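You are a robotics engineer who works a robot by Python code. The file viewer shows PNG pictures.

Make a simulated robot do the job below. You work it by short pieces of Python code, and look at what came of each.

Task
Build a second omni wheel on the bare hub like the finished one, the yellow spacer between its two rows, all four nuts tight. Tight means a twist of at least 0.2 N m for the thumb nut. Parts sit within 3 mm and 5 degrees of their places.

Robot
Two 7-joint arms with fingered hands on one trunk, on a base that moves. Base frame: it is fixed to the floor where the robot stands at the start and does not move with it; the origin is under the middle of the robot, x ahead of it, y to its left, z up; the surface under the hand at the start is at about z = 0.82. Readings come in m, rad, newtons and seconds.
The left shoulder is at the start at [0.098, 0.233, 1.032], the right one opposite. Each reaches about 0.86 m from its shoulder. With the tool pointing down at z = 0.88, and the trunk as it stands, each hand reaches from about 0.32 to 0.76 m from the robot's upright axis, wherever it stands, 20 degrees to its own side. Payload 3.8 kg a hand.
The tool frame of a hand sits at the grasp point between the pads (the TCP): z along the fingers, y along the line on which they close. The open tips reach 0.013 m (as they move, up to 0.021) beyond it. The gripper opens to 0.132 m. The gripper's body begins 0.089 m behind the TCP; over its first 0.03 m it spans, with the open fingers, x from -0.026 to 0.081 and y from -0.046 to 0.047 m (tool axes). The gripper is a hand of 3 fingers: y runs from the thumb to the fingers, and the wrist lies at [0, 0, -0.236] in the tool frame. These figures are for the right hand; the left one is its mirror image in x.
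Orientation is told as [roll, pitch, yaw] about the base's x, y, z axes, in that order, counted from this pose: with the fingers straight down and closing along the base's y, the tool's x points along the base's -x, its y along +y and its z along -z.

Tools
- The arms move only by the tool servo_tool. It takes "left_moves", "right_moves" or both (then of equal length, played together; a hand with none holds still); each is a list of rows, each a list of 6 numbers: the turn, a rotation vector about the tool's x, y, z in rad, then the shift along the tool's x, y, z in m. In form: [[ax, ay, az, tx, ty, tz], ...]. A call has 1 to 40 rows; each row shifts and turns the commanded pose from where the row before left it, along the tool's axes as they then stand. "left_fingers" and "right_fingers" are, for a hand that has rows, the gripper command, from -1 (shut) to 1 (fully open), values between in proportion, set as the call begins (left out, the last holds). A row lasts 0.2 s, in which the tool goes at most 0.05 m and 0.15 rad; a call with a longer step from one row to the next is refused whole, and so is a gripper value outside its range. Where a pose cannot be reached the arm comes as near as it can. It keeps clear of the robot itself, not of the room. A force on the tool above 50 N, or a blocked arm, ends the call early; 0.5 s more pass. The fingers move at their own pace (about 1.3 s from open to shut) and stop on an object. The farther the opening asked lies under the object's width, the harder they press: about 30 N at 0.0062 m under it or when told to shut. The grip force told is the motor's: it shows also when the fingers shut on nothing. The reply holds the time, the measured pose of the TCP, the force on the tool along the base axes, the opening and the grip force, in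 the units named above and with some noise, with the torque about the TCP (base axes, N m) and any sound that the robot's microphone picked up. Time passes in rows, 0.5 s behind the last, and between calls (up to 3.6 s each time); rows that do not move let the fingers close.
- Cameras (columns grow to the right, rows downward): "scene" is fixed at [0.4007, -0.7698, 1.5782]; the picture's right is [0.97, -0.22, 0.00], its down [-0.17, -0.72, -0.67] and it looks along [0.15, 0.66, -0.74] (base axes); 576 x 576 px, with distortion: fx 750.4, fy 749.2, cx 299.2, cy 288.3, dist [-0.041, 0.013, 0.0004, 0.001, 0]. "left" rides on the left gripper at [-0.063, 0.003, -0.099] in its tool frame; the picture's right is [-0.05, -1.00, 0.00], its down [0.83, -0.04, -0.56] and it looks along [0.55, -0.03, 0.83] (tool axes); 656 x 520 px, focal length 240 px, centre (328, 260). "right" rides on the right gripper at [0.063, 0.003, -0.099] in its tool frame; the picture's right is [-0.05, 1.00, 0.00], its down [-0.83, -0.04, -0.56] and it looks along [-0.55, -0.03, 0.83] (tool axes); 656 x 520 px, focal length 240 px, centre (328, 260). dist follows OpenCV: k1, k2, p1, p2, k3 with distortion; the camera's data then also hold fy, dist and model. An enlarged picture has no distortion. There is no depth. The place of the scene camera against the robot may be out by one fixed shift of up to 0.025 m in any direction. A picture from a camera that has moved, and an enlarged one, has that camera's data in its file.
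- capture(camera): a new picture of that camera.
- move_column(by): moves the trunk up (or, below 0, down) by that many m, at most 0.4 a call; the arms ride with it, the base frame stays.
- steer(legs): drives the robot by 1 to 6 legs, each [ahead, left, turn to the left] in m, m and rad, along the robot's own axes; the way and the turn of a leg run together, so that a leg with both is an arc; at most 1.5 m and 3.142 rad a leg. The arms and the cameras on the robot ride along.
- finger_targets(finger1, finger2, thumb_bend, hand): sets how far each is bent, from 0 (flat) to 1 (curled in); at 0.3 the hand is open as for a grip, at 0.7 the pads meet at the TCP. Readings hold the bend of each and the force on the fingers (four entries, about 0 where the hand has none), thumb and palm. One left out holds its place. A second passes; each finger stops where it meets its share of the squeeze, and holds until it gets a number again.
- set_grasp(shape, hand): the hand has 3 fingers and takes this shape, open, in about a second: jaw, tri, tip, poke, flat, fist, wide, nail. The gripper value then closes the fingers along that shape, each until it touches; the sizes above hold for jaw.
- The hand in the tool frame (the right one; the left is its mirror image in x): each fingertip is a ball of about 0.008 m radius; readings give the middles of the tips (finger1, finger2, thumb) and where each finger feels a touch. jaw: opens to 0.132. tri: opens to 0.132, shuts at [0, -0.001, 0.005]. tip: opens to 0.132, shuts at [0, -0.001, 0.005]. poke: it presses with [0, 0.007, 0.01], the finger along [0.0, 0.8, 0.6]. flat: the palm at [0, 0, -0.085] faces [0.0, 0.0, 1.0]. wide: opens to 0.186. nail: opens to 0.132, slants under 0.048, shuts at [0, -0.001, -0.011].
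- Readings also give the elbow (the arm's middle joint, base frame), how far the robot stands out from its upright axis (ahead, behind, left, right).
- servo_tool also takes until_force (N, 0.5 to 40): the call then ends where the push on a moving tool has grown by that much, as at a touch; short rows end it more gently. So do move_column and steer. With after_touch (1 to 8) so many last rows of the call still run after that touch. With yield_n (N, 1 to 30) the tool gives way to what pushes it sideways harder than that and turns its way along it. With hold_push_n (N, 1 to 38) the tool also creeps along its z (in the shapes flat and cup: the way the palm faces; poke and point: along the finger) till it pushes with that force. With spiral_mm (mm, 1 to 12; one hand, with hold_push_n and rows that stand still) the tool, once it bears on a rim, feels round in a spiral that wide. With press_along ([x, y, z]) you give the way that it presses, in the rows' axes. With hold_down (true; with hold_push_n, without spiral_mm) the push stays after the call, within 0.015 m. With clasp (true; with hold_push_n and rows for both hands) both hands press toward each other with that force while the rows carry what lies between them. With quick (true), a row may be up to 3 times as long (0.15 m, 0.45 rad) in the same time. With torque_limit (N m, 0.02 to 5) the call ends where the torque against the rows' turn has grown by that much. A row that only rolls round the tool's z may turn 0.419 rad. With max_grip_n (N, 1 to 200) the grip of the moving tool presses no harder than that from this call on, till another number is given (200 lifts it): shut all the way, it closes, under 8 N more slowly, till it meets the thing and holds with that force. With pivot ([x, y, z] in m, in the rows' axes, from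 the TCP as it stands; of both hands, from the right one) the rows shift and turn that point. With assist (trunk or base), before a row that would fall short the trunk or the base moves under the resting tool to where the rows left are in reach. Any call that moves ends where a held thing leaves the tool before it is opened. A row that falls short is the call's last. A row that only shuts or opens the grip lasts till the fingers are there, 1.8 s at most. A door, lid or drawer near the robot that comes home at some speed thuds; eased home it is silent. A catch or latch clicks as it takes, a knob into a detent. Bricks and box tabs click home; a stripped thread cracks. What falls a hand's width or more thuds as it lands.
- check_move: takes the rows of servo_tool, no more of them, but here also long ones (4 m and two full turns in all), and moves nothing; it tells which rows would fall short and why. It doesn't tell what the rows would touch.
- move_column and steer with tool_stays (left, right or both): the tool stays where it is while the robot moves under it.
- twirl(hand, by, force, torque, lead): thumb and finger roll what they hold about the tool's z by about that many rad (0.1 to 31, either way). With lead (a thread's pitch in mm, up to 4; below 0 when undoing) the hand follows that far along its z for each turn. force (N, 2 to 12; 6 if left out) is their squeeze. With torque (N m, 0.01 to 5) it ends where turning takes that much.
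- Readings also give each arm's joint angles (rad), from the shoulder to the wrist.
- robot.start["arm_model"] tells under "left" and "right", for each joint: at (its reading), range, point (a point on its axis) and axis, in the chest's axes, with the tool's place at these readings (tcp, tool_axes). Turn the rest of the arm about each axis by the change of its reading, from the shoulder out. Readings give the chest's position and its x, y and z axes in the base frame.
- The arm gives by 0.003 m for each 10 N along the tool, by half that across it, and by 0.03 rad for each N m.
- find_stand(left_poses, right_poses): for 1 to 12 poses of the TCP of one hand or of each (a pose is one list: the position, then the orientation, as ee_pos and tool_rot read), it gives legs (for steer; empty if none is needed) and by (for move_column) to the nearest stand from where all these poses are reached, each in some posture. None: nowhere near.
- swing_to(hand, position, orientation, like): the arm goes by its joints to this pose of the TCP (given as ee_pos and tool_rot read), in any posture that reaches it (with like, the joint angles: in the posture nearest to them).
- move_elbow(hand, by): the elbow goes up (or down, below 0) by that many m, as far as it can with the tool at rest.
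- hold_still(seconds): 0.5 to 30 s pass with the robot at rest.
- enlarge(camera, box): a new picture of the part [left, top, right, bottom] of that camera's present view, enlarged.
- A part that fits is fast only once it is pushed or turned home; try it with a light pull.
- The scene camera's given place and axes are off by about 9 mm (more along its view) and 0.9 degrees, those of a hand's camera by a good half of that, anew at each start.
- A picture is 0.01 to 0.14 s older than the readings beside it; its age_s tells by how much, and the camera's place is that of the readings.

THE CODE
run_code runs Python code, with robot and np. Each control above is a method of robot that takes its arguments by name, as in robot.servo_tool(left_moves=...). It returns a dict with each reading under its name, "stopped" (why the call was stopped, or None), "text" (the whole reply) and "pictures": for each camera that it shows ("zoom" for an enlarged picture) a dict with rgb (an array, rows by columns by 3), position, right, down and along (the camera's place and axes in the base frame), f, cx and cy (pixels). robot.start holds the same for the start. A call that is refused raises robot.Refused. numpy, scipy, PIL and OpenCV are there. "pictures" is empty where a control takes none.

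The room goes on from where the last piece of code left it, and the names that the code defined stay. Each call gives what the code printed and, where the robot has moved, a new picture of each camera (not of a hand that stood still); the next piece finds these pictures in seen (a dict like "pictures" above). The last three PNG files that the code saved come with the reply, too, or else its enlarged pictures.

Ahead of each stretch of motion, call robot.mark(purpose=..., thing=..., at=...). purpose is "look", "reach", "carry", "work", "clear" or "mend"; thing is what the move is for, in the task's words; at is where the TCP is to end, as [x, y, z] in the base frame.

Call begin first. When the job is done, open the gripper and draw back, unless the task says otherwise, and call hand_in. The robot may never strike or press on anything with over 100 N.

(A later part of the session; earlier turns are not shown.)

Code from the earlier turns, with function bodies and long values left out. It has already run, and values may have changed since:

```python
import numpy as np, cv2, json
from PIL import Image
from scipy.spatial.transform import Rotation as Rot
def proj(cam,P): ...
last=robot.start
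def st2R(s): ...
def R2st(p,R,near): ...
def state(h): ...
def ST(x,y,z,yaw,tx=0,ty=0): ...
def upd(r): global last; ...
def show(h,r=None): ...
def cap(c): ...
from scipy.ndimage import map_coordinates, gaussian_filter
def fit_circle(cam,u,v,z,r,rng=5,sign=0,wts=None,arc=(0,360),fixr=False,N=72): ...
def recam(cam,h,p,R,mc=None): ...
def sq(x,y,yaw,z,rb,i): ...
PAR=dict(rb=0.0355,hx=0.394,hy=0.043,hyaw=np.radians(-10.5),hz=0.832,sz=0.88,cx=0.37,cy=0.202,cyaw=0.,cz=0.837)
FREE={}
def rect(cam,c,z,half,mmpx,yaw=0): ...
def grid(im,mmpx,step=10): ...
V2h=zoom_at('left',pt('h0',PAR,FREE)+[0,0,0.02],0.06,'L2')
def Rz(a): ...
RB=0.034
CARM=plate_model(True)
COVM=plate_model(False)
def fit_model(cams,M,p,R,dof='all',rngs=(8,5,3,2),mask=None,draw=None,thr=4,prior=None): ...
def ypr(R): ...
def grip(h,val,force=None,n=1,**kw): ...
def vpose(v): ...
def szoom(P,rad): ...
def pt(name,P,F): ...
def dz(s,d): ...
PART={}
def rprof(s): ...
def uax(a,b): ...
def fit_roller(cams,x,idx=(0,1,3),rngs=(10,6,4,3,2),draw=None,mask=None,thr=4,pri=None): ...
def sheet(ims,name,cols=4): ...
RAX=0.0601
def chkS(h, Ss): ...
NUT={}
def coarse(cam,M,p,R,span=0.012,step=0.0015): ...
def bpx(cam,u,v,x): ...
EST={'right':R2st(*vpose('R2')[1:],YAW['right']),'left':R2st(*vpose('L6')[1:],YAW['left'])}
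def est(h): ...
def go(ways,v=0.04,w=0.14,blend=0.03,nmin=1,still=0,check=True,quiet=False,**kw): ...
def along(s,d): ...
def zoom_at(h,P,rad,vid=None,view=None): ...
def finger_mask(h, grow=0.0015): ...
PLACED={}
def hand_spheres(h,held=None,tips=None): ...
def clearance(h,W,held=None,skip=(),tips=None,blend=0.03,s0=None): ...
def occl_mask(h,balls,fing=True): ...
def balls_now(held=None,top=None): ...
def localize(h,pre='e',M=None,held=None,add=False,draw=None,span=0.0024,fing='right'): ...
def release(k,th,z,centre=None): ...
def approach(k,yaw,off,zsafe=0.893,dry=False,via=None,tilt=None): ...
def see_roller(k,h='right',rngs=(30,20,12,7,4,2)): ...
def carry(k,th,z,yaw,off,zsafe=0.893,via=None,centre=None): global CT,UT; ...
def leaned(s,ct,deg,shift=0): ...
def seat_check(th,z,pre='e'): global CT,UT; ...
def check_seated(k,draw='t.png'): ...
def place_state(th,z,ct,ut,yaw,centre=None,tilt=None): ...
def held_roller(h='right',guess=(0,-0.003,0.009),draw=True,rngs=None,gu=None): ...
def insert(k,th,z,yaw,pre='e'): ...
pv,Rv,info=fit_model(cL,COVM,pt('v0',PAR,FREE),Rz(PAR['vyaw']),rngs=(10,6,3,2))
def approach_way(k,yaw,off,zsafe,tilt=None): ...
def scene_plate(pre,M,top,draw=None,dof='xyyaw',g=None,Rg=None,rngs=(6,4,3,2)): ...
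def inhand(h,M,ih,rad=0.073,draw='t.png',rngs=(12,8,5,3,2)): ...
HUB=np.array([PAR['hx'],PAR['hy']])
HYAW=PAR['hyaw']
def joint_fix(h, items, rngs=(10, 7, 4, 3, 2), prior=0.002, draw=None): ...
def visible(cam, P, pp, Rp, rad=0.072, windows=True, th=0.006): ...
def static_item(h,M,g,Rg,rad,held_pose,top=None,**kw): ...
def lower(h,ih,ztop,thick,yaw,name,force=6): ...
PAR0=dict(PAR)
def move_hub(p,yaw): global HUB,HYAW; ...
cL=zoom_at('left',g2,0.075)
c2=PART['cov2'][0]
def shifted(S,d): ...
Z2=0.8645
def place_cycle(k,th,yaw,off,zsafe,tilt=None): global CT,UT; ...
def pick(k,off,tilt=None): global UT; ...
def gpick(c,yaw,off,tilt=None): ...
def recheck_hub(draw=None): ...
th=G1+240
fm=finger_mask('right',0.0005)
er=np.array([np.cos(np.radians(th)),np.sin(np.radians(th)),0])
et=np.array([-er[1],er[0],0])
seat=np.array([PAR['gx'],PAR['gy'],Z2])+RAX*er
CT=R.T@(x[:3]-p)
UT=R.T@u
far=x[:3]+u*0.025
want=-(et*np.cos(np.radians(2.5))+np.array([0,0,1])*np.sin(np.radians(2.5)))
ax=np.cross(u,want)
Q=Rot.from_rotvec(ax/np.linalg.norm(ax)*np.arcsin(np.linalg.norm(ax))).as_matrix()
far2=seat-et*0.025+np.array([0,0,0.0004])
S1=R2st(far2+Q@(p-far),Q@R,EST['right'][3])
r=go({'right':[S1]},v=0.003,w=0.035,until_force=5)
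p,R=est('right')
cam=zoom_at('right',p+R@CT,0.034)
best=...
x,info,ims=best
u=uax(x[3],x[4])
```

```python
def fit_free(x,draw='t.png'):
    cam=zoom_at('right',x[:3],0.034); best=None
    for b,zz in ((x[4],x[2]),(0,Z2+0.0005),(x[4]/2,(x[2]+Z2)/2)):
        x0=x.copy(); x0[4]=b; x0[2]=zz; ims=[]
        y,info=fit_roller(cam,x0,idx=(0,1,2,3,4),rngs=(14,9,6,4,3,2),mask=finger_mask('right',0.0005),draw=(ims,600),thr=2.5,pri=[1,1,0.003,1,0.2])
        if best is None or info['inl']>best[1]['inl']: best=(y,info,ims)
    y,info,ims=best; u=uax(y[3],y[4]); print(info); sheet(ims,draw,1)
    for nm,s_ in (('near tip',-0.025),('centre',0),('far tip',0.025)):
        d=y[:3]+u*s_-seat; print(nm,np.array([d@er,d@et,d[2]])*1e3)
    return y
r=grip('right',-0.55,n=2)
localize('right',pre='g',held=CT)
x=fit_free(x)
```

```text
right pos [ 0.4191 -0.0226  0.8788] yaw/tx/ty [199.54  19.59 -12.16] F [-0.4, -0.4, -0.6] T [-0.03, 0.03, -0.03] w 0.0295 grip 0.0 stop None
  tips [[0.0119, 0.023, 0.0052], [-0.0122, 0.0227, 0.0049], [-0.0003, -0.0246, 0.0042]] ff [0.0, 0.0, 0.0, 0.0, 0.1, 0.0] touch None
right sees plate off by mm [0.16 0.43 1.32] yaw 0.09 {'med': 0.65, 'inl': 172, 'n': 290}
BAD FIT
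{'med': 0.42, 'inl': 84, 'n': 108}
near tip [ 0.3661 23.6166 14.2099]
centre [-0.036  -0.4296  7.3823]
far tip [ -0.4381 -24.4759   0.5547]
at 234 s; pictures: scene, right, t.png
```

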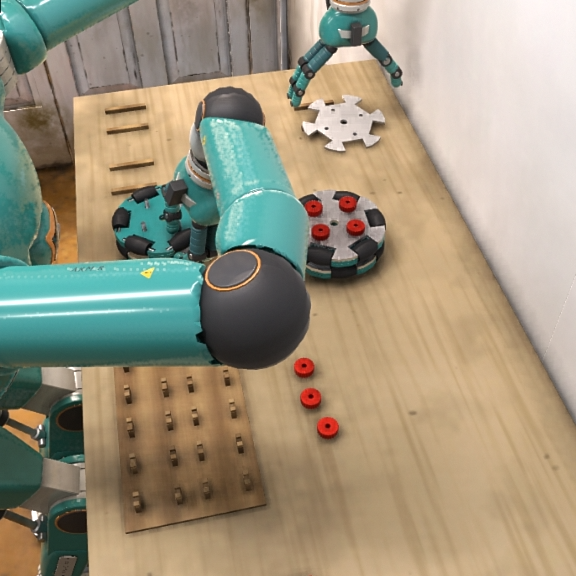

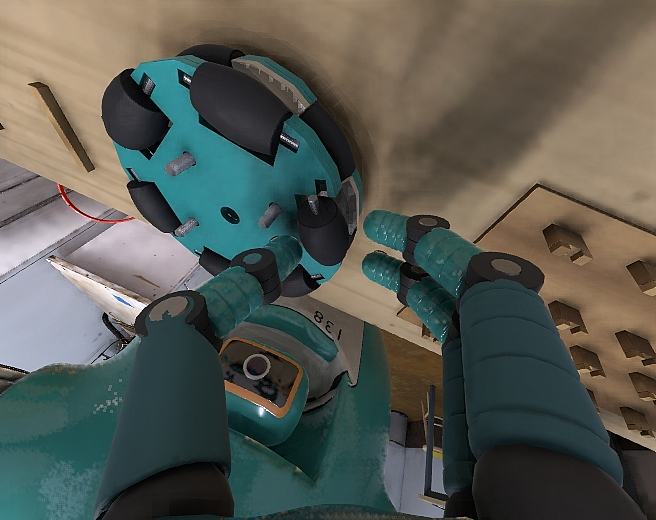

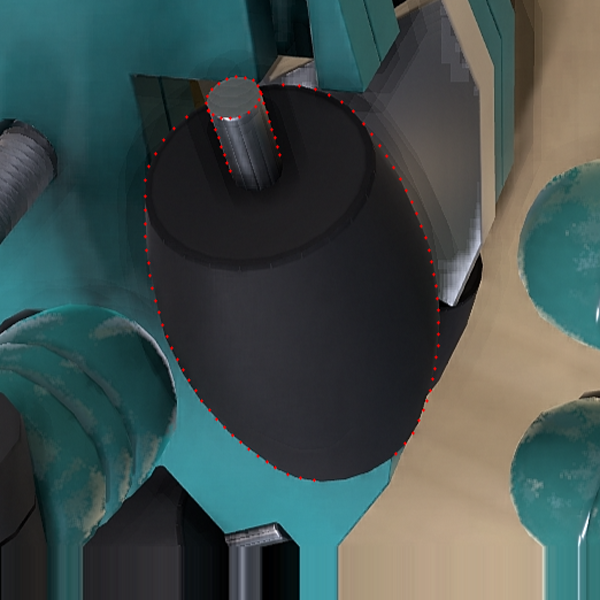

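```python
EST['right'][3:]=state('right')[3:]
cam=localize('right',pre='g',held=CT,draw='u.png')
x=fit_free(x); u=uax(x[3],x[4])
ct=np.array([0.0018,-0.0015,0.0082]); u0=np.array([-1.,0,0])
Rn=st2R(ST(0,0,0,th-90,15)); ax=np.cross(-Rn[:,0],u); Rg=Rot.from_rotvec(ax/np.linalg.norm(ax)*np.arcsin(np.linalg.norm(ax))).as_matrix()@Rn
Gs=R2st(x[:3]-Rg@ct,Rg,EST['right'][3]); print(Gs,np.degrees(Gs[3:]),clearance('right',[Gs],skip=('e',)))
print(chkS('right',[Gs]))
```

```text
right sees plate off by mm [-1.42 -0.    0.32] yaw 1.04 {'med': 0.25, 'inl': 244, 'n': 291}
{'med': 0.4, 'inl': 83, 'n': 107}
near tip [ 0.6457 23.6215 13.3532]
centre [ 0.3243 -0.5163  6.8519]
far tip [  0.003  -24.654    0.3507]
[ 0.4182 -0.019   0.8782  3.5028  0.2574  0.2661] [200.6966  14.7477  15.2456] {'plate': 5.3, 'stud': 4.2}
every row is in reach
at 234 s; pictures: scene, u.png, t.png
```

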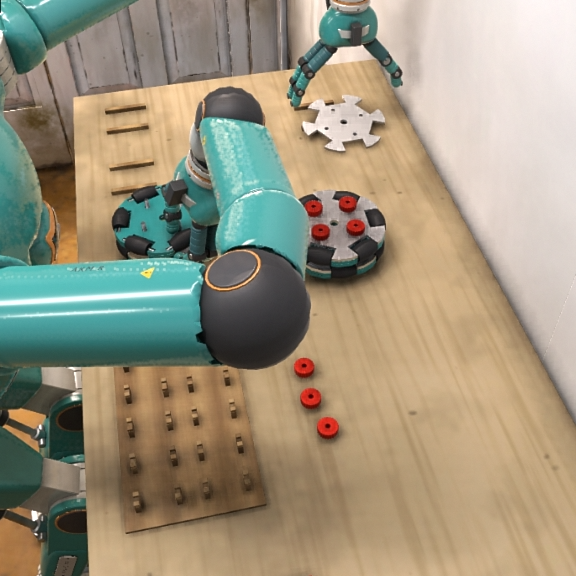

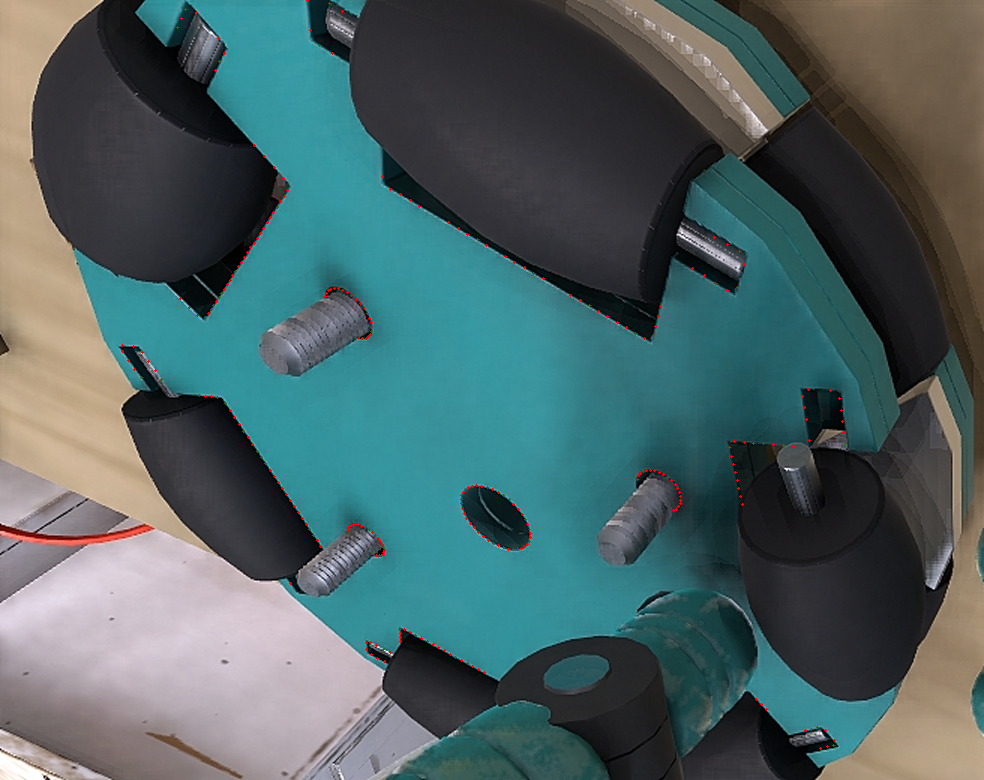

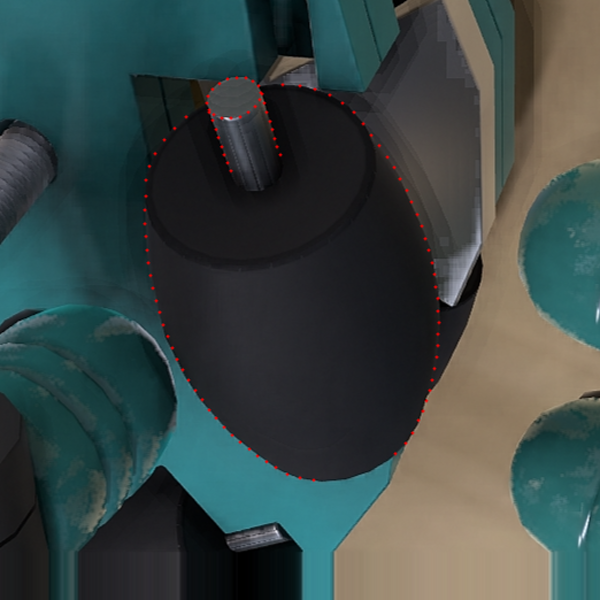

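```python
robot.mark(purpose='mend',thing='roller',at=list(Gs[:3]))
mid=(EST['right']+Gs)/2; mid[:3]=x[:3]-st2R(mid)@np.array([0.003,-0.0015,0.009])
r=go({'right':[mid,Gs]},v=0.01,w=0.09,blend=0.002)
localize('right',pre='g',held=ct)
p,R=est('right'); print('roller in tool frame',R.T@(x[:3]-p)*1e3)
r=grip('right',-1,8,n=3)
UT=R.T@u
CT,UT,ims,cam=held_roller(guess=ct,rngs=(8,4))
```

```text
right pos [ 0.42   -0.0177  0.8777] yaw/tx/ty [201.64  15.05  15.36] F [-1.1, -0.2, -0.2] T [-0.02, -0.03, -0.01] w 0.0295 grip 0.1 stop None
right sees plate off by mm [ 0.12 -1.33  0.08] yaw 0.7 {'med': 0.22, 'inl': 266, 'n': 308}
roller in tool frame [ 1.4893 -0.0262  7.4523]
right pos [ 0.4199 -0.0181  0.8776] yaw/tx/ty [201.74  14.93  15.36] F [-0.4, 1.1, -0.7] T [0.0, 0.01, -0.01] w 0.0172 grip 7.7 stop None
  tips [[0.0119, 0.0158, 0.0052], [-0.0122, 0.0163, 0.0048], [-0.0001, -0.0177, 0.0037]] ff [4.2, 3.0, 0.0, 0.1, 7.1, 0.0] touch [[0.0092, 0.0092, 0.0066], [-0.0096, 0.0091, 0.0063], [-0.0005, -0.0113, 0.0051]]
in hand mm [ 1.5 -0.4  7.7] axis [-1.     0.017 -0.011] {'med': 0.43, 'inl': 76, 'n': 93}
at 237 s; pictures: scene, right, held.png
```

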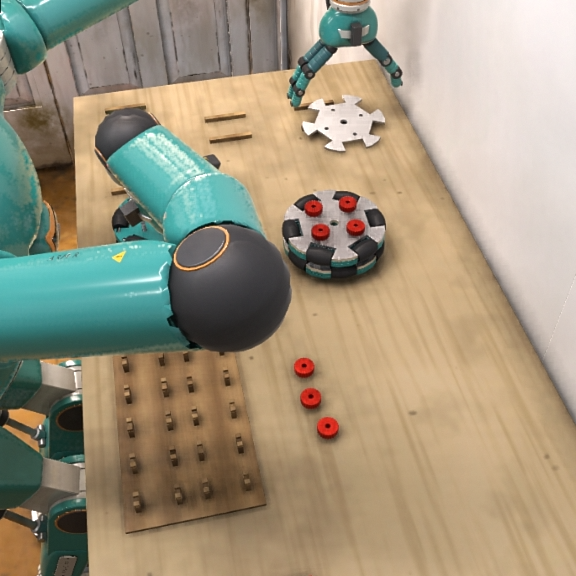

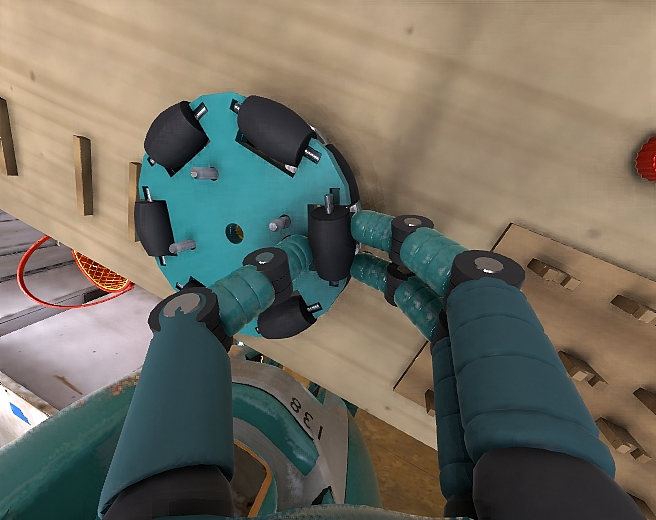

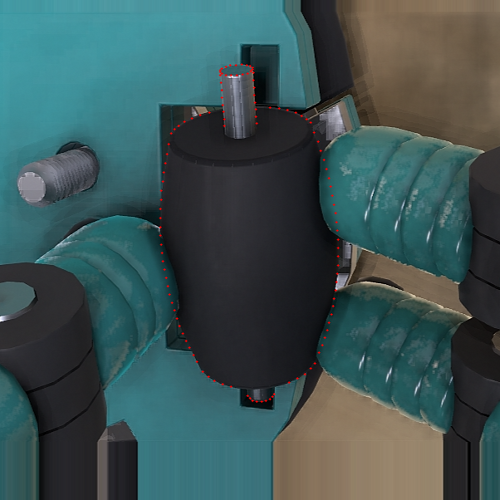

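```python
TILT=23
Pl=place_state(th,Z2,CT,UT,th-90,[PAR['gx'],PAR['gy']])
r=go({'right':[dz(EST['right'],0.006),dz(Pl,0.0145)]},v=0.006,w=0.08,blend=0.003)
CT,UT,ims,cam=held_roller(guess=CT,rngs=(8,4))
assert localize('right',pre='g',held=CT,draw='u.png') is not None
p,R=est('right'); d=p+R@CT-seat; print(np.array([d@er,d@et,d[2]])*1e3,R@UT@er,(R@UT)[2])
```

```text
right pos [ 0.421  -0.0186  0.8854] yaw/tx/ty [199.33  23.2   -0.06] F [1.0, 0.3, -0.8] T [-0.03, 0.01, 0.01] w 0.0172 grip 8.2 stop None
in hand mm [ 1.6 -0.4  7.7] axis [-1.     0.017 -0.006] {'med': 0.45, 'inl': 73, 'n': 93}
right sees plate off by mm [ 0.75  0.68 -0.47] yaw 0.64 {'med': 0.2, 'inl': 251, 'n': 289}
[ 0.772 -1.615 14.738] -8.91482146385607e-05 -0.0018105522316985048
at 239 s; pictures: scene, right, held.png, u.png
```

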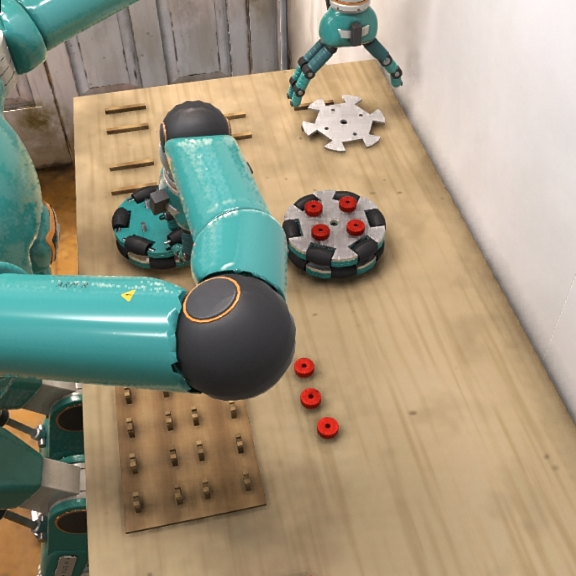

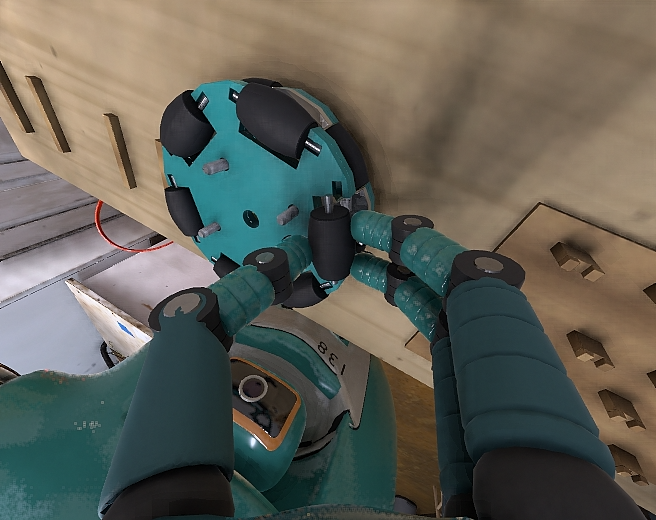

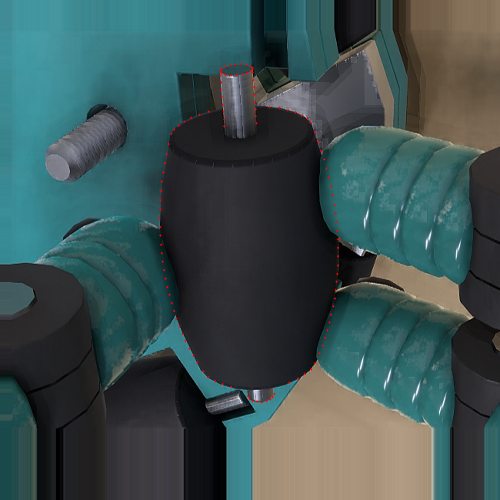

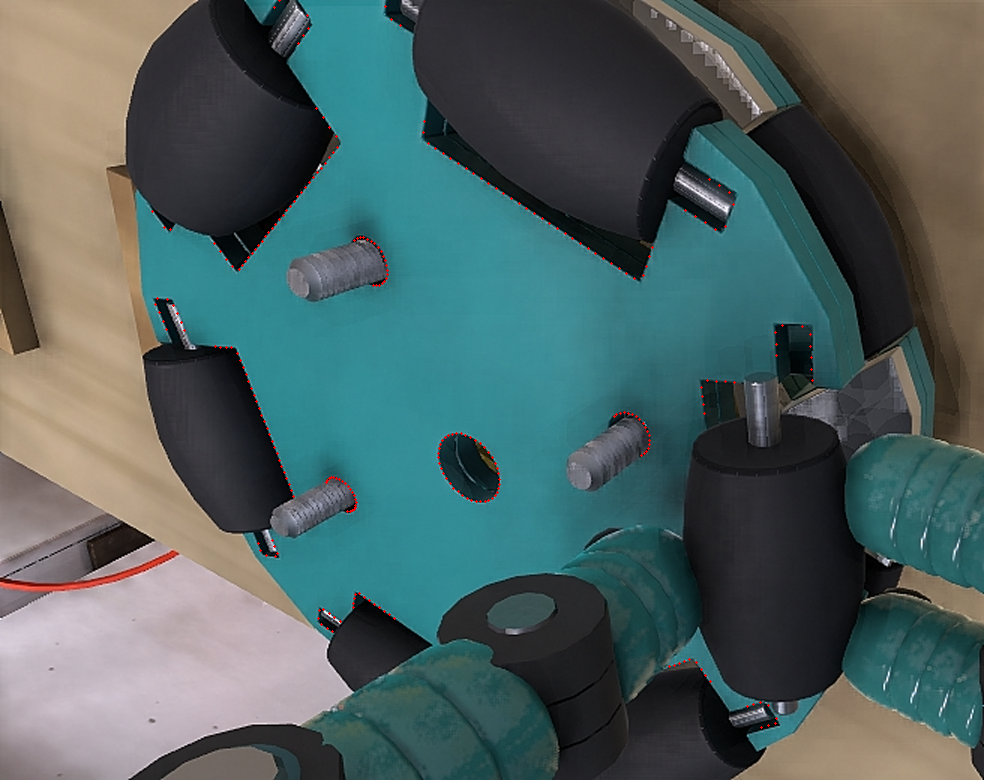

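```python
Pl=place_state(th,Z2+0.0004,CT,UT,th-90,[PAR['gx'],PAR['gy']])
robot.mark(purpose='carry',thing='roller',at=list(Pl[:3]))
r=go({'right':[dz(Pl,0.0135),Pl]},v=0.003,w=0.03,blend=0.0005,until_force=4)
e,ims=seat_check(th,Z2,'g')
assert abs(e[0])<1.0 and abs(e[1])<1.2 and e[2]<3.4
robot.mark(purpose='clear',thing='roller',at=list(EST['right'][:3]))
release('e',th,Z2,[PAR['gx'],PAR['gy']])
d,ims2=check_seated('e'); Image.fromarray(ims2[0]).save('seated.png')
```

```text
right pos [ 0.4234 -0.0176  0.8723] yaw/tx/ty [199.31  23.03  -0.18] F [0.0, -1.5, 1.8] T [0.07, -0.03, 0.02] w 0.0173 grip 8.2 stop None
right sees plate off by mm [-0.16 -0.54 -0.05] yaw 0.75 {'med': 0.26, 'inl': 253, 'n': 294}
in hand mm [ 1.3 -0.4  8.1] axis [-1.     0.019 -0.019] {'med': 0.42, 'inl': 61, 'n': 79}
roller off seat (radial, along, up) mm [-0.22  0.34  0.32] skew 0.3 pitch 0.7
right pos [ 0.4229 -0.0182  0.8703] yaw/tx/ty [199.48  22.86  -0.18] F [-0.3, -3.0, -0.5] T [0.02, 0.01, 0.04] w 0.0336 grip 0.1 stop None
  tips [[0.0123, 0.0249, 0.0066], [-0.0122, 0.0249, 0.0058], [-0.0006, -0.025, 0.0024]] ff [0.0, 0.0, 0.0, 0.0, 3.2, 0.0] touch [None, None, [0.0072, -0.03, 0.0041]]
e seat error mm [ 7.1 -1.1  6.6] deg [ 4.  -7.4] {'med': 1.31, 'inl': 25, 'n': 56}
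at 243 s; pictures: scene, right, held.png, seated.png
```

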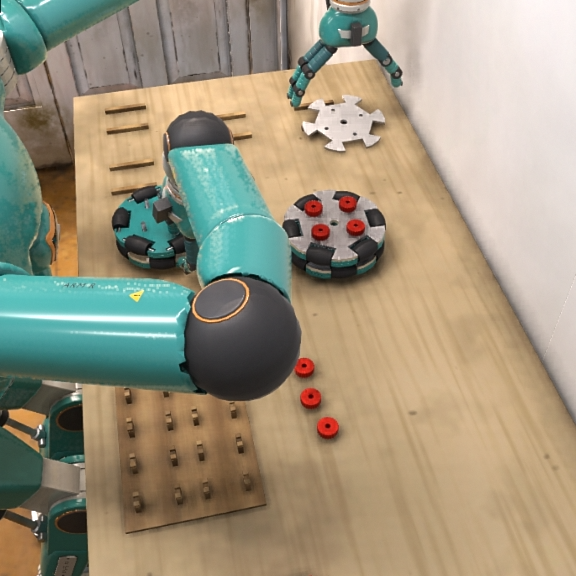

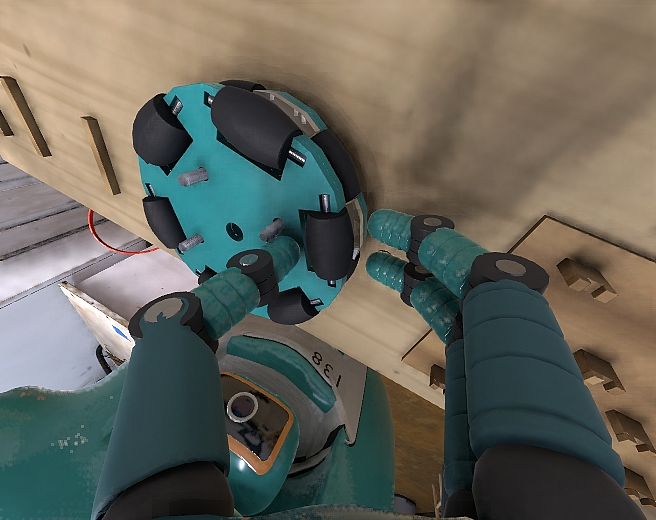

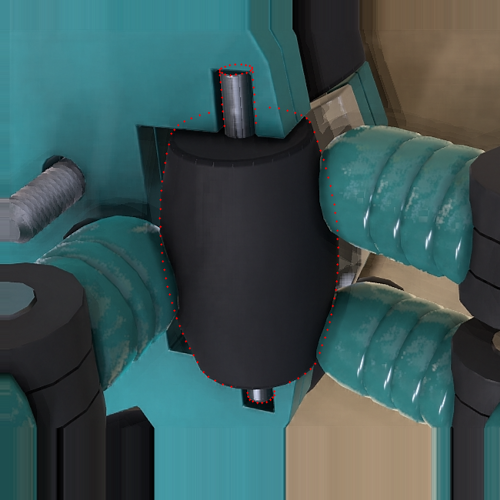

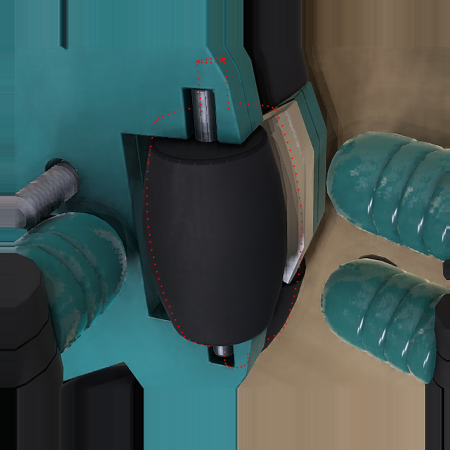

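```python
TILT=20
# thread pitch from an earlier close view
c=recam(V2h,*vpose('L2')); q=sq(PAR0['hx'],PAR0['hy'],PAR0['hyaw'],0.8811,RB,4); v=c['position']-q; v[2]=0; v/=np.linalg.norm(v)
zz=np.arange(0.860,0.8805,0.00005); uv=proj(c,np.c_[np.full_like(zz,q[0]+0.003*v[0]),np.full_like(zz,q[1]+0.003*v[1]),zz])
pr=map_coordinates(c['rgb'].astype(float).mean(2),[uv[:,1],uv[:,0]],order=1); pr-=gaussian_filter(pr,25)
ps_=np.arange(0.6,2.5,0.005); A=[abs((pr*np.exp(2j*np.pi*zz*1e3/p_)).sum()) for p_ in ps_]; print('pitch',ps_[np.argmax(A)])
# nut height from the scene view
cS=szoom(NUT['n4'],0.02); 
for h_ in (0.010,0.011,0.012):
    f=fit_circle(cS,*proj(cS,[NUT['n4']])[0],0.82+h_,0.0031,rng=8,sign=1,wts=[1,0,0])
    g=fit_circle(cS,*proj(cS,[f['c']-[0,0,h_]])[0],0.82,0.0122,rng=8,sign=-1,wts=[1,-1,0],arc=(200,320),fixr=True); print(h_,f['c'],(g['c']-f['c'])[:2]*1e3,g['res'])
tips=np.array([[0.012,0.021,0.005],[-0.012,0.021,0.005],[0,-0.025,0.004]])
S,n=hand_spheres('right',None,tips); lt=np.array([*(HUB+0.062*np.array([np.cos(np.radians(79.5)),np.sin(np.radians(79.5))])),0.880])
ld=np.array([np.cos(np.radians(79.5)),np.sin(np.radians(79.5)),0]); LT=[(lt+ld*a+[0,0,b],r_) for a,b,r_ in((0,0,.008),(.006,.009,.009),(.012,.017,.0095),(.025,.03,.01),(.038,.042,.011),(.055,.06,.012),(.10,.11,.048))]
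for i in (1,2,3,4):
    q=pt('s%d'%i,PAR,FREE); row=[]
    for yaw in range(0,360,15):
        s=ST(q[0],q[1],0.8865,yaw); P=S[:,:3]@st2R(s).T+s[:3]; r_=S[:,3]; d=[]
        for k,x_ in PLACED.items():
            if x_[2]>0.86:
                u_=uax(x_[3],0); t=(P-x_[:3])@u_; tc=np.clip(t,-0.017,0.017); rr=np.linalg.norm(P-x_[:3]-t[:,None]*u_,axis=1)-rprof(tc); d.append((np.hypot(np.maximum(rr,0),t-tc)-r_).min())
        for j in (1,2,3,4):
            if j!=i:
                c_=pt('s%d'%j,PAR,FREE); dr=np.linalg.norm(P[:,:2]-c_[:2],axis=1)-0.0125; dzz=P[:,2]-0.883; d.append((np.hypot(np.maximum(dr,0),np.maximum(dzz,0))-r_).min())
        d+=[(np.linalg.norm(P-c_,axis=1)-r_-rr).min() for c_,rr in LT]
        row.append(round(min(d)*1e3))
    print(i,dict(zip(range(0,360,15),row)))
```

```text
pitch 1.0000000000000004
0.01 [ 0.5444 -0.3145  0.83  ] [0.2992 0.8224] 0.15496958492909088
0.011 [ 0.5442 -0.3151  0.831 ] [0.4903 1.4128] 0.1560662850874639
0.012 [ 0.5441 -0.3157  0.832 ] [0.6809 1.999 ] 0.15754794428273106
1 {0: -2, 15: -2, 30: 0, 45: 0, 60: 1, 75: 4, 90: 2, 105: 0, 120: 1, 135: -1, 150: -2, 165: -1, 180: 0, 195: -1, 210: 1, 225: 5, 240: 3, 255: 1, 270: 1, 285: -1, 300: -2, 315: -2, 330: 0, 345: -2}
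2 {0: -2, 15: -1, 30: 0, 45: 1, 60: 1, 75: 4, 90: 2, 105: 0, 120: 1, 135: -1, 150: -3, 165: -2, 180: -1, 195: -1, 210: -3, 225: -2, 240: -1, 255: 1, 270: 1, 285: 5, 300: 4, 315: 1, 330: 1, 345: -1}
3 {0: 0, 15: 0, 30: 2, 45: 5, 60: 3, 75: 1, 90: 0, 105: -2, 120: -2, 135: -2, 150: 0, 165: -2, 180: -2, 195: -2, 210: 0, 225: 1, 240: 1, 255: 4, 270: 2, 285: 0, 300: 1, 315: -1, 330: -2, 345: -1}
4 {0: -1, 15: -1, 30: -2, 45: -2, 60: -1, 75: 1, 90: 1, 105: 5, 120: 4, 135: 0, 150: -1, 165: 0, 180: -2, 195: -1, 210: 0, 225: 1, 240: 1, 255: 4, 270: 2, 285: 0, 300: 0, 315: -1, 330: -2, 345: -2}
at 243 s; pictures: 617_zoom.png
```

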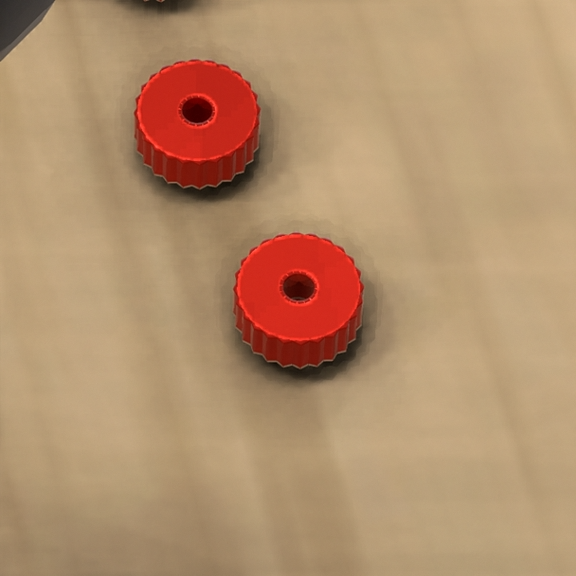

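```python
for n in NUT:
    cS=None
s0=EST['right']; R_=st2R(s0); a=s0.copy(); a[:3]+=R_[:,1]*0.003-R_[:,0]*0.002+np.array([0,0,0.004]); b=along(a,-0.045)
n4=np.array([0.5444,-0.3145,0.83])
robot.mark(purpose='reach',thing='thumb nut',at=[0.5444,-0.3145,0.835])
W=[a,b,ST(n4[0],n4[1],0.915,292),ST(n4[0],n4[1],0.885,292)]
r=go({'right':W},blend=[0.004,0.025,0.025])
ok=recheck_hub('t.png')
p,R=scene_plate('g',CARM,0.867,draw='u.png',g=np.array([*HUB,0.867]),Rg=Rz(HYAW+np.pi/2)); PAR.update(gx=p[0],gy=p[1],gyaw=np.radians(ypr(R)[2]))
EST['left']=state('left'); R2_=PART['cov2'][1]
cL=zoom_at('left',c2,0.085)
pv,Rv,info=fit_model(cL,COVM,coarse(cL,COVM,c2,R2_,0.005,0.001),R2_,mask=finger_mask('left')); print(pv,ypr(Rv),Rv[:,2],info)
for k in range(6): print(k,pv+Rv@(0.07*np.array([np.cos(k*np.pi/3),np.sin(k*np.pi/3),0])))
Image.fromarray(grid(rect(cL,pv,0.828,0.095,0.2),0.2)).save('v.png')
```

```text
right pos [ 0.55   -0.3122  0.8846] yaw/tx/ty [292.91  -0.11   0.17] F [0.1, -0.4, -0.6] T [0.0, 0.01, 0.01] w 0.0321 grip 0.0 stop None
studs moved mm [0.0709 0.077 ] -10.13 {'med': 0.16, 'inl': 92, 'n': 95}
scene: off mm [-0.15  0.14  0.  ] [ 0.   0.  80.6] {'med': 0.33, 'inl': 315, 'n': 376}
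[0.721  0.2473 0.8315] [ 3.26 -5.74 61.81] [ 0.003  -0.1149  0.9934] {'med': 0.2, 'inl': 510, 'n': 516}
0 [0.7539 0.3087 0.8385]
1 [0.684  0.3063 0.8384]
2 [0.6511 0.2449 0.8314]
3 [0.6881 0.1859 0.8245]
4 [0.7581 0.1883 0.8245]
5 [0.791  0.2497 0.8315]
at 246 s; pictures: scene, right, t.png, u.png, v.png
```

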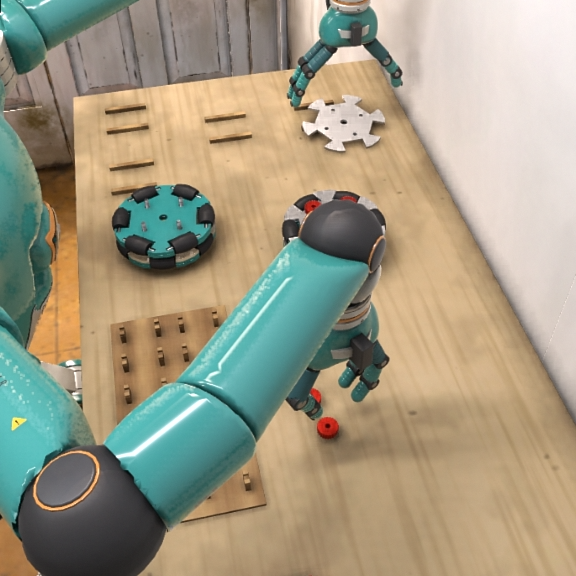

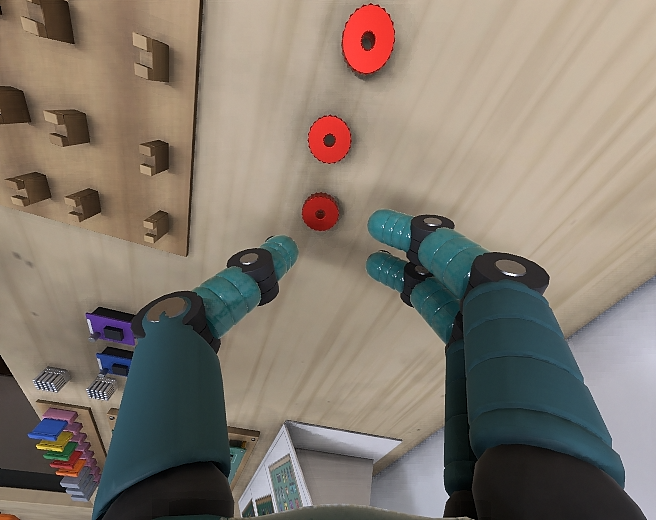

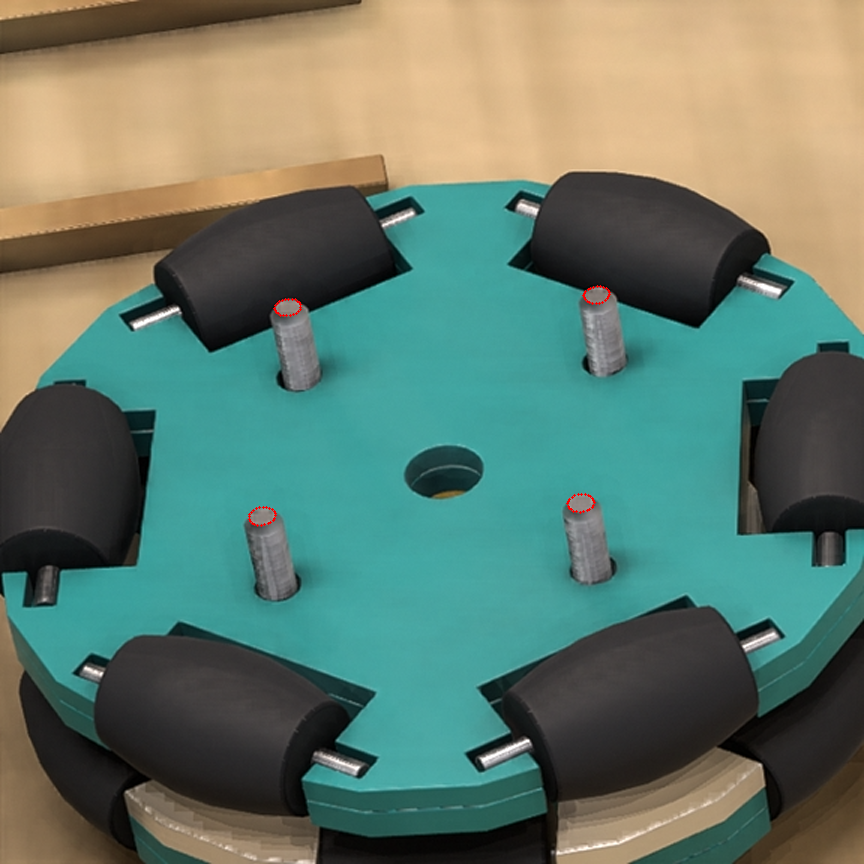

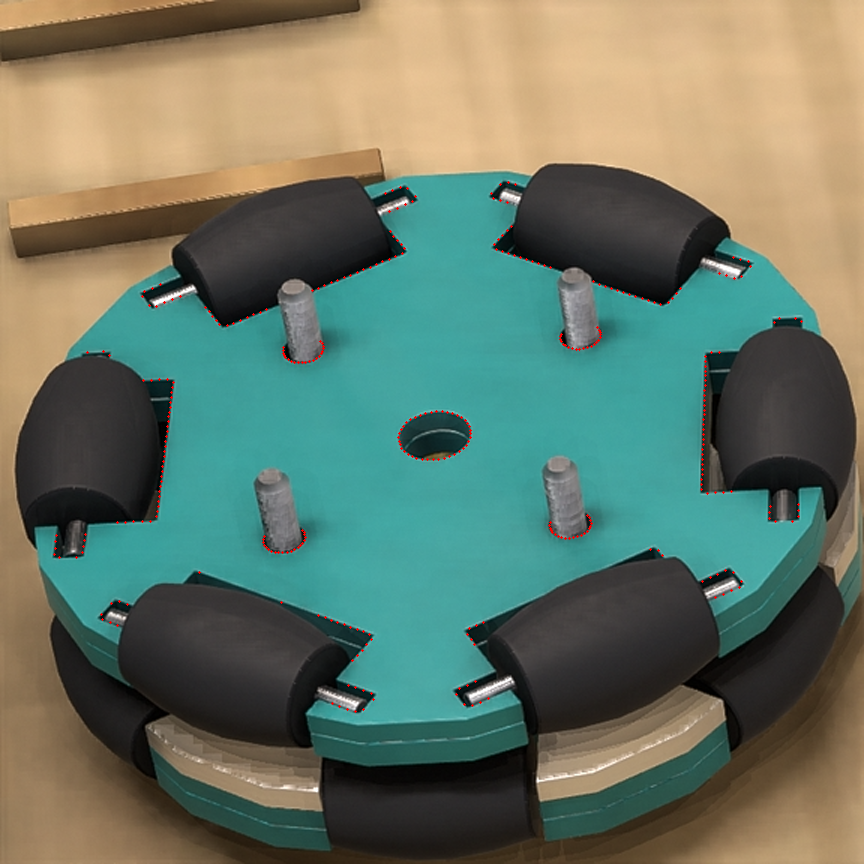

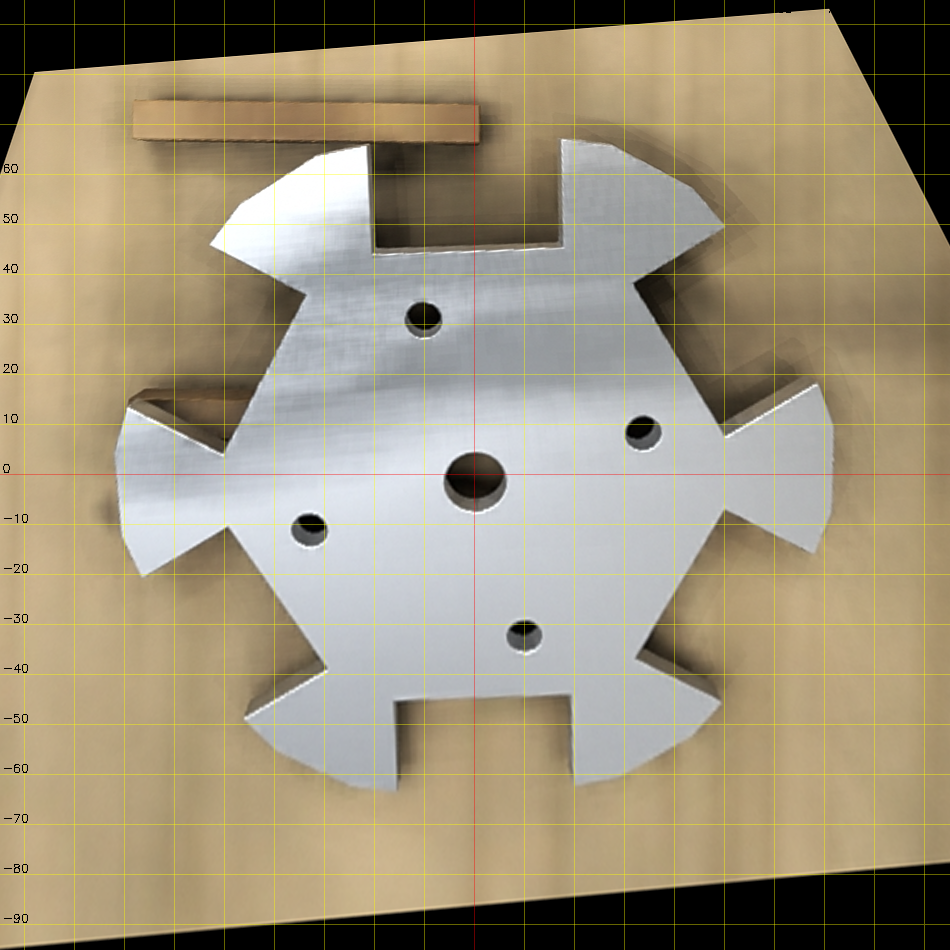

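```python
GL=ST(pv[0]+0.0003,pv[1]+0.0002,pv[2]-0.0005,ypr(Rv)[2]+30,-0.7); GL=leaned(GL,np.array([0,0,0.002]),3.3); print(GL,np.degrees(GL[3:]))
robot.mark(purpose='reach',thing='second silver cover plate',at=list(GL[:3]))
r=go({'left':[dz(GL,0.022),dz(GL,0.001)]},v=0.015,blend=0.01,left_fingers=0.62); print(r['left_fingertips'])
cL=zoom_at('left',pv,0.075); pv2,Rv2,info=fit_model(cL,COVM,coarse(cL,COVM,pv,Rv,0.003,0.0008),Rv,rngs=(12,8,5,3,2),mask=finger_mask('left'),draw='t.png')
p,R=est('left'); print('cover in tool frame mm',R.T@(pv2-p)*1e3,ypr(Rv2),info)
```

```text
[ 0.7213  0.2474  0.831   1.6027 -0.0122 -0.0576] [91.8302 -0.6992 -3.3001]
left pos [0.721  0.2479 0.8321] yaw/tx/ty [91.87 -0.86 -3.21] F [0.8, 0.9, 0.4] T [0.01, 0.03, -0.04] w 0.15 grip 0.0 stop None
[[-0.0115, 0.0832, 0.0001], [0.0127, 0.0837, -0.0003], [-0.0001, -0.0839, -0.0013]]
cover in tool frame mm [0.765  1.0151 0.1272] [ 3.15 -5.67 61.68] {'med': 0.24, 'inl': 487, 'n': 509}
at 248 s; pictures: scene, left, t.png
```

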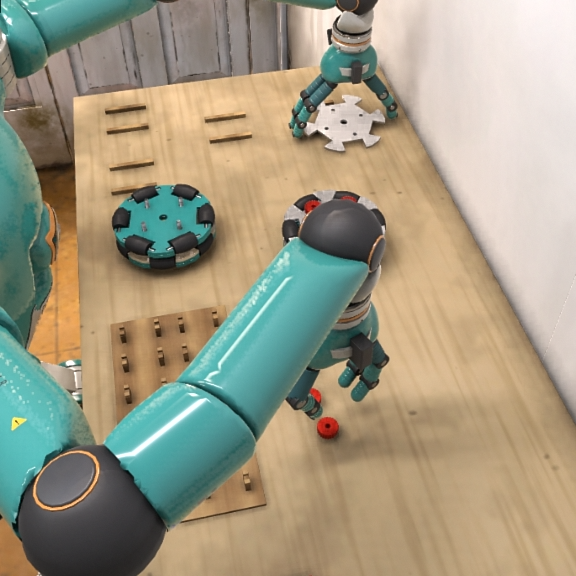

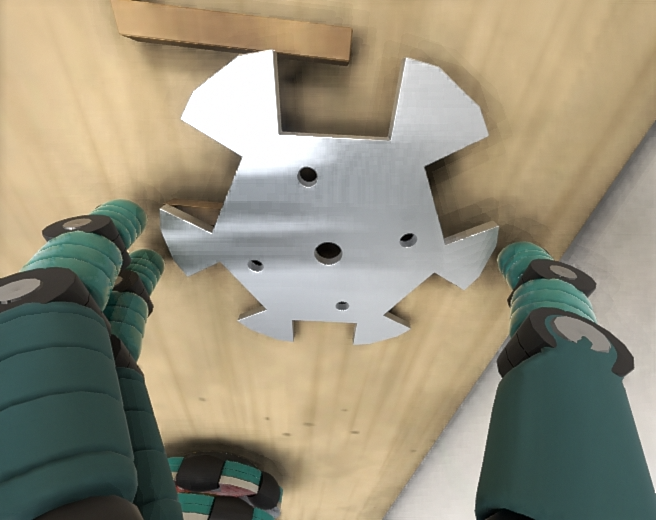

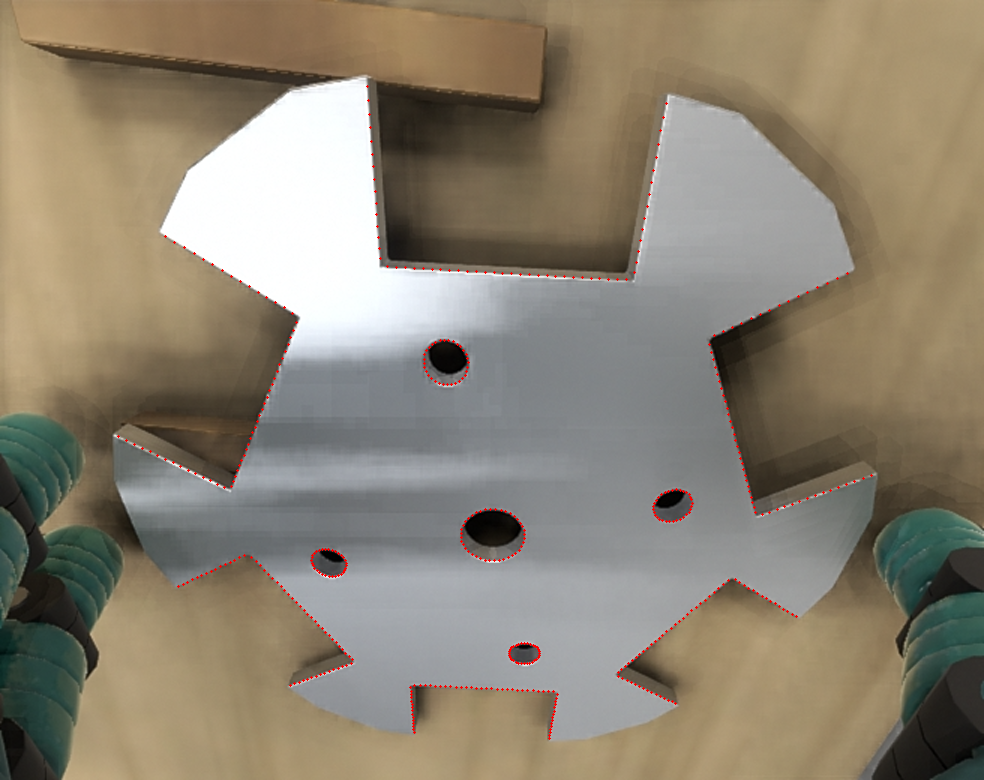

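```python
print(EST, pv2, Rv2)
show('left'); show('right')
```

```text
{'right': array([ 0.55  , -0.3122,  0.8846,  5.1074, -0.0014,  0.0021]), 'left': array([ 0.7212,  0.2476,  0.832 ,  1.6032, -0.0142, -0.0565])} [0.7202 0.2468 0.8319] [[ 0.4721 -0.8815  0.0015]
 [ 0.876   0.469  -0.1129]
 [ 0.0989  0.0546  0.9936]]
left pos [0.721  0.2479 0.8321] yaw/tx/ty [91.87 -0.86 -3.21] F [0.8, 0.9, 0.4] T [0.01, 0.03, -0.04] w 0.15 grip 0.0 stop None
right pos [ 0.55   -0.3119  0.8849] yaw/tx/ty [292.79  -0.11   0.11] F [-0.3, -0.9, 0.2] T [0.01, 0.02, 0.0] w 0.0321 grip 0.0 stop None
at 248 s; pictures: none, as the robot has not moved
```

```python
from PIL import Image
print(last['left_fingertips'], last['left_finger forces'], last.get('left_touch'))
p,R=est('left')
cam=zoom_at('left',pv2,0.085)
Image.fromarray(cam['rgb']).save('a.png')
c=cap('scene'); Image.fromarray(c['rgb']).save('b.png')
print((R.T@(pv2-p))*1e3, ypr(R.T@Rv2))
tips=np.array(last['left_fingertips']); print((tips-pv2)@Rv2*1e3)
```

```text
[[-0.0115, 0.0832, 0.0001], [0.0127, 0.0837, -0.0003], [-0.0001, -0.0839, -0.0013]] [0.1, 0.0, 0.0, 0.0, 0.0, 0.0] None
[0.765  1.0151 0.1272] [-179.19    3.28 -150.  ]
[[-571.0013  522.8875 -809.0442]
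 [-559.1775  501.7671 -809.4627]
 [-712.1327  434.3991 -791.5495]]
at 248 s; pictures: a.png, b.png
```

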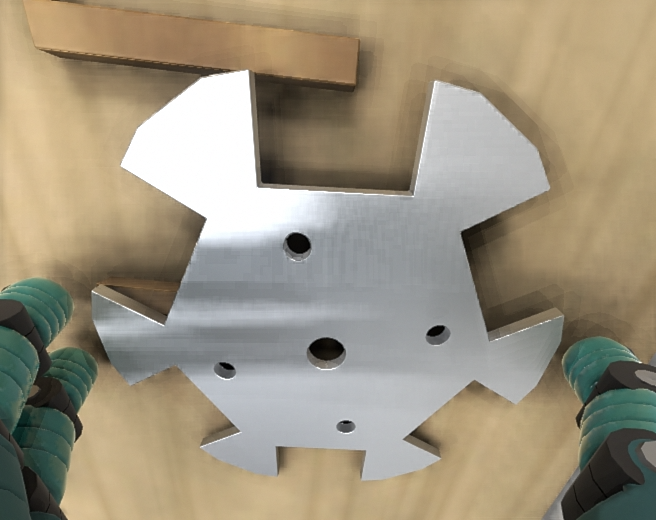

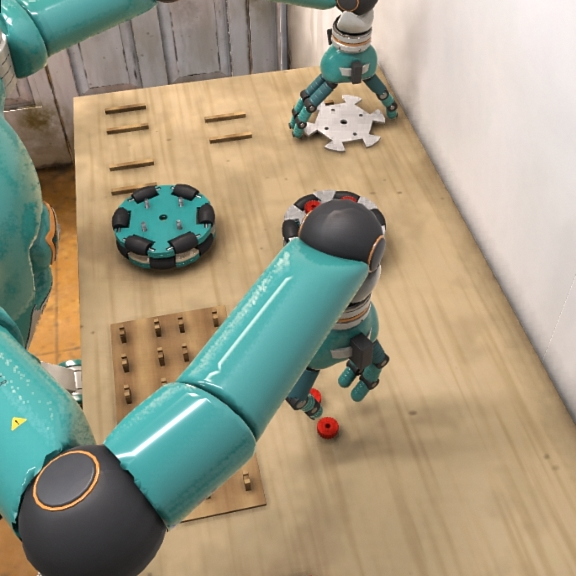

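```python
t=along(EST['left'],0.0007)
robot.mark(purpose='reach',thing='second silver cover',at=list(t[:3]))
r=upd(robot.servo_tool(left_moves=[[0,0,0,0,0,0.0007],[0.]*6,[0.]*6],left_fingers=-1,max_grip_n=13))
EST['left']=t; show('left'); print(r['left_fingertips'],r['left_finger forces'],r.get('left_touch'))
p,R=est('left')
IH=inhand('left',COVM,(R.T@(pv2-p),R.T@Rv2),draw='a.png')
print(ypr(IH[1]))
```

```text
left pos [0.7207 0.2477 0.8323] yaw/tx/ty [91.92 -0.74 -3.21] F [-0.7, 0.1, 2.2] T [0.03, 0.01, 0.01] w 0.1334 grip 13.1 stop None
[[-0.012, 0.0751, 0.003], [0.012, 0.0763, 0.0046], [0.0004, -0.076, 0.0024]] [7.2, 6.9, 0.0, 0.1, 13.1, 0.1] [[-0.0095, 0.0702, 0.0023], [0.0098, 0.0698, 0.0019], [0.0, -0.0706, -0.0012]]
part [0.7204 0.2471 0.8311] [ 2.91 -5.82 61.64] {'med': 0.27, 'inl': 479, 'n': 510} in tool mm [0.5184 0.7646 0.2219]
[-179.42    3.43 -149.97]
at 250 s; pictures: scene, left, a.png
```

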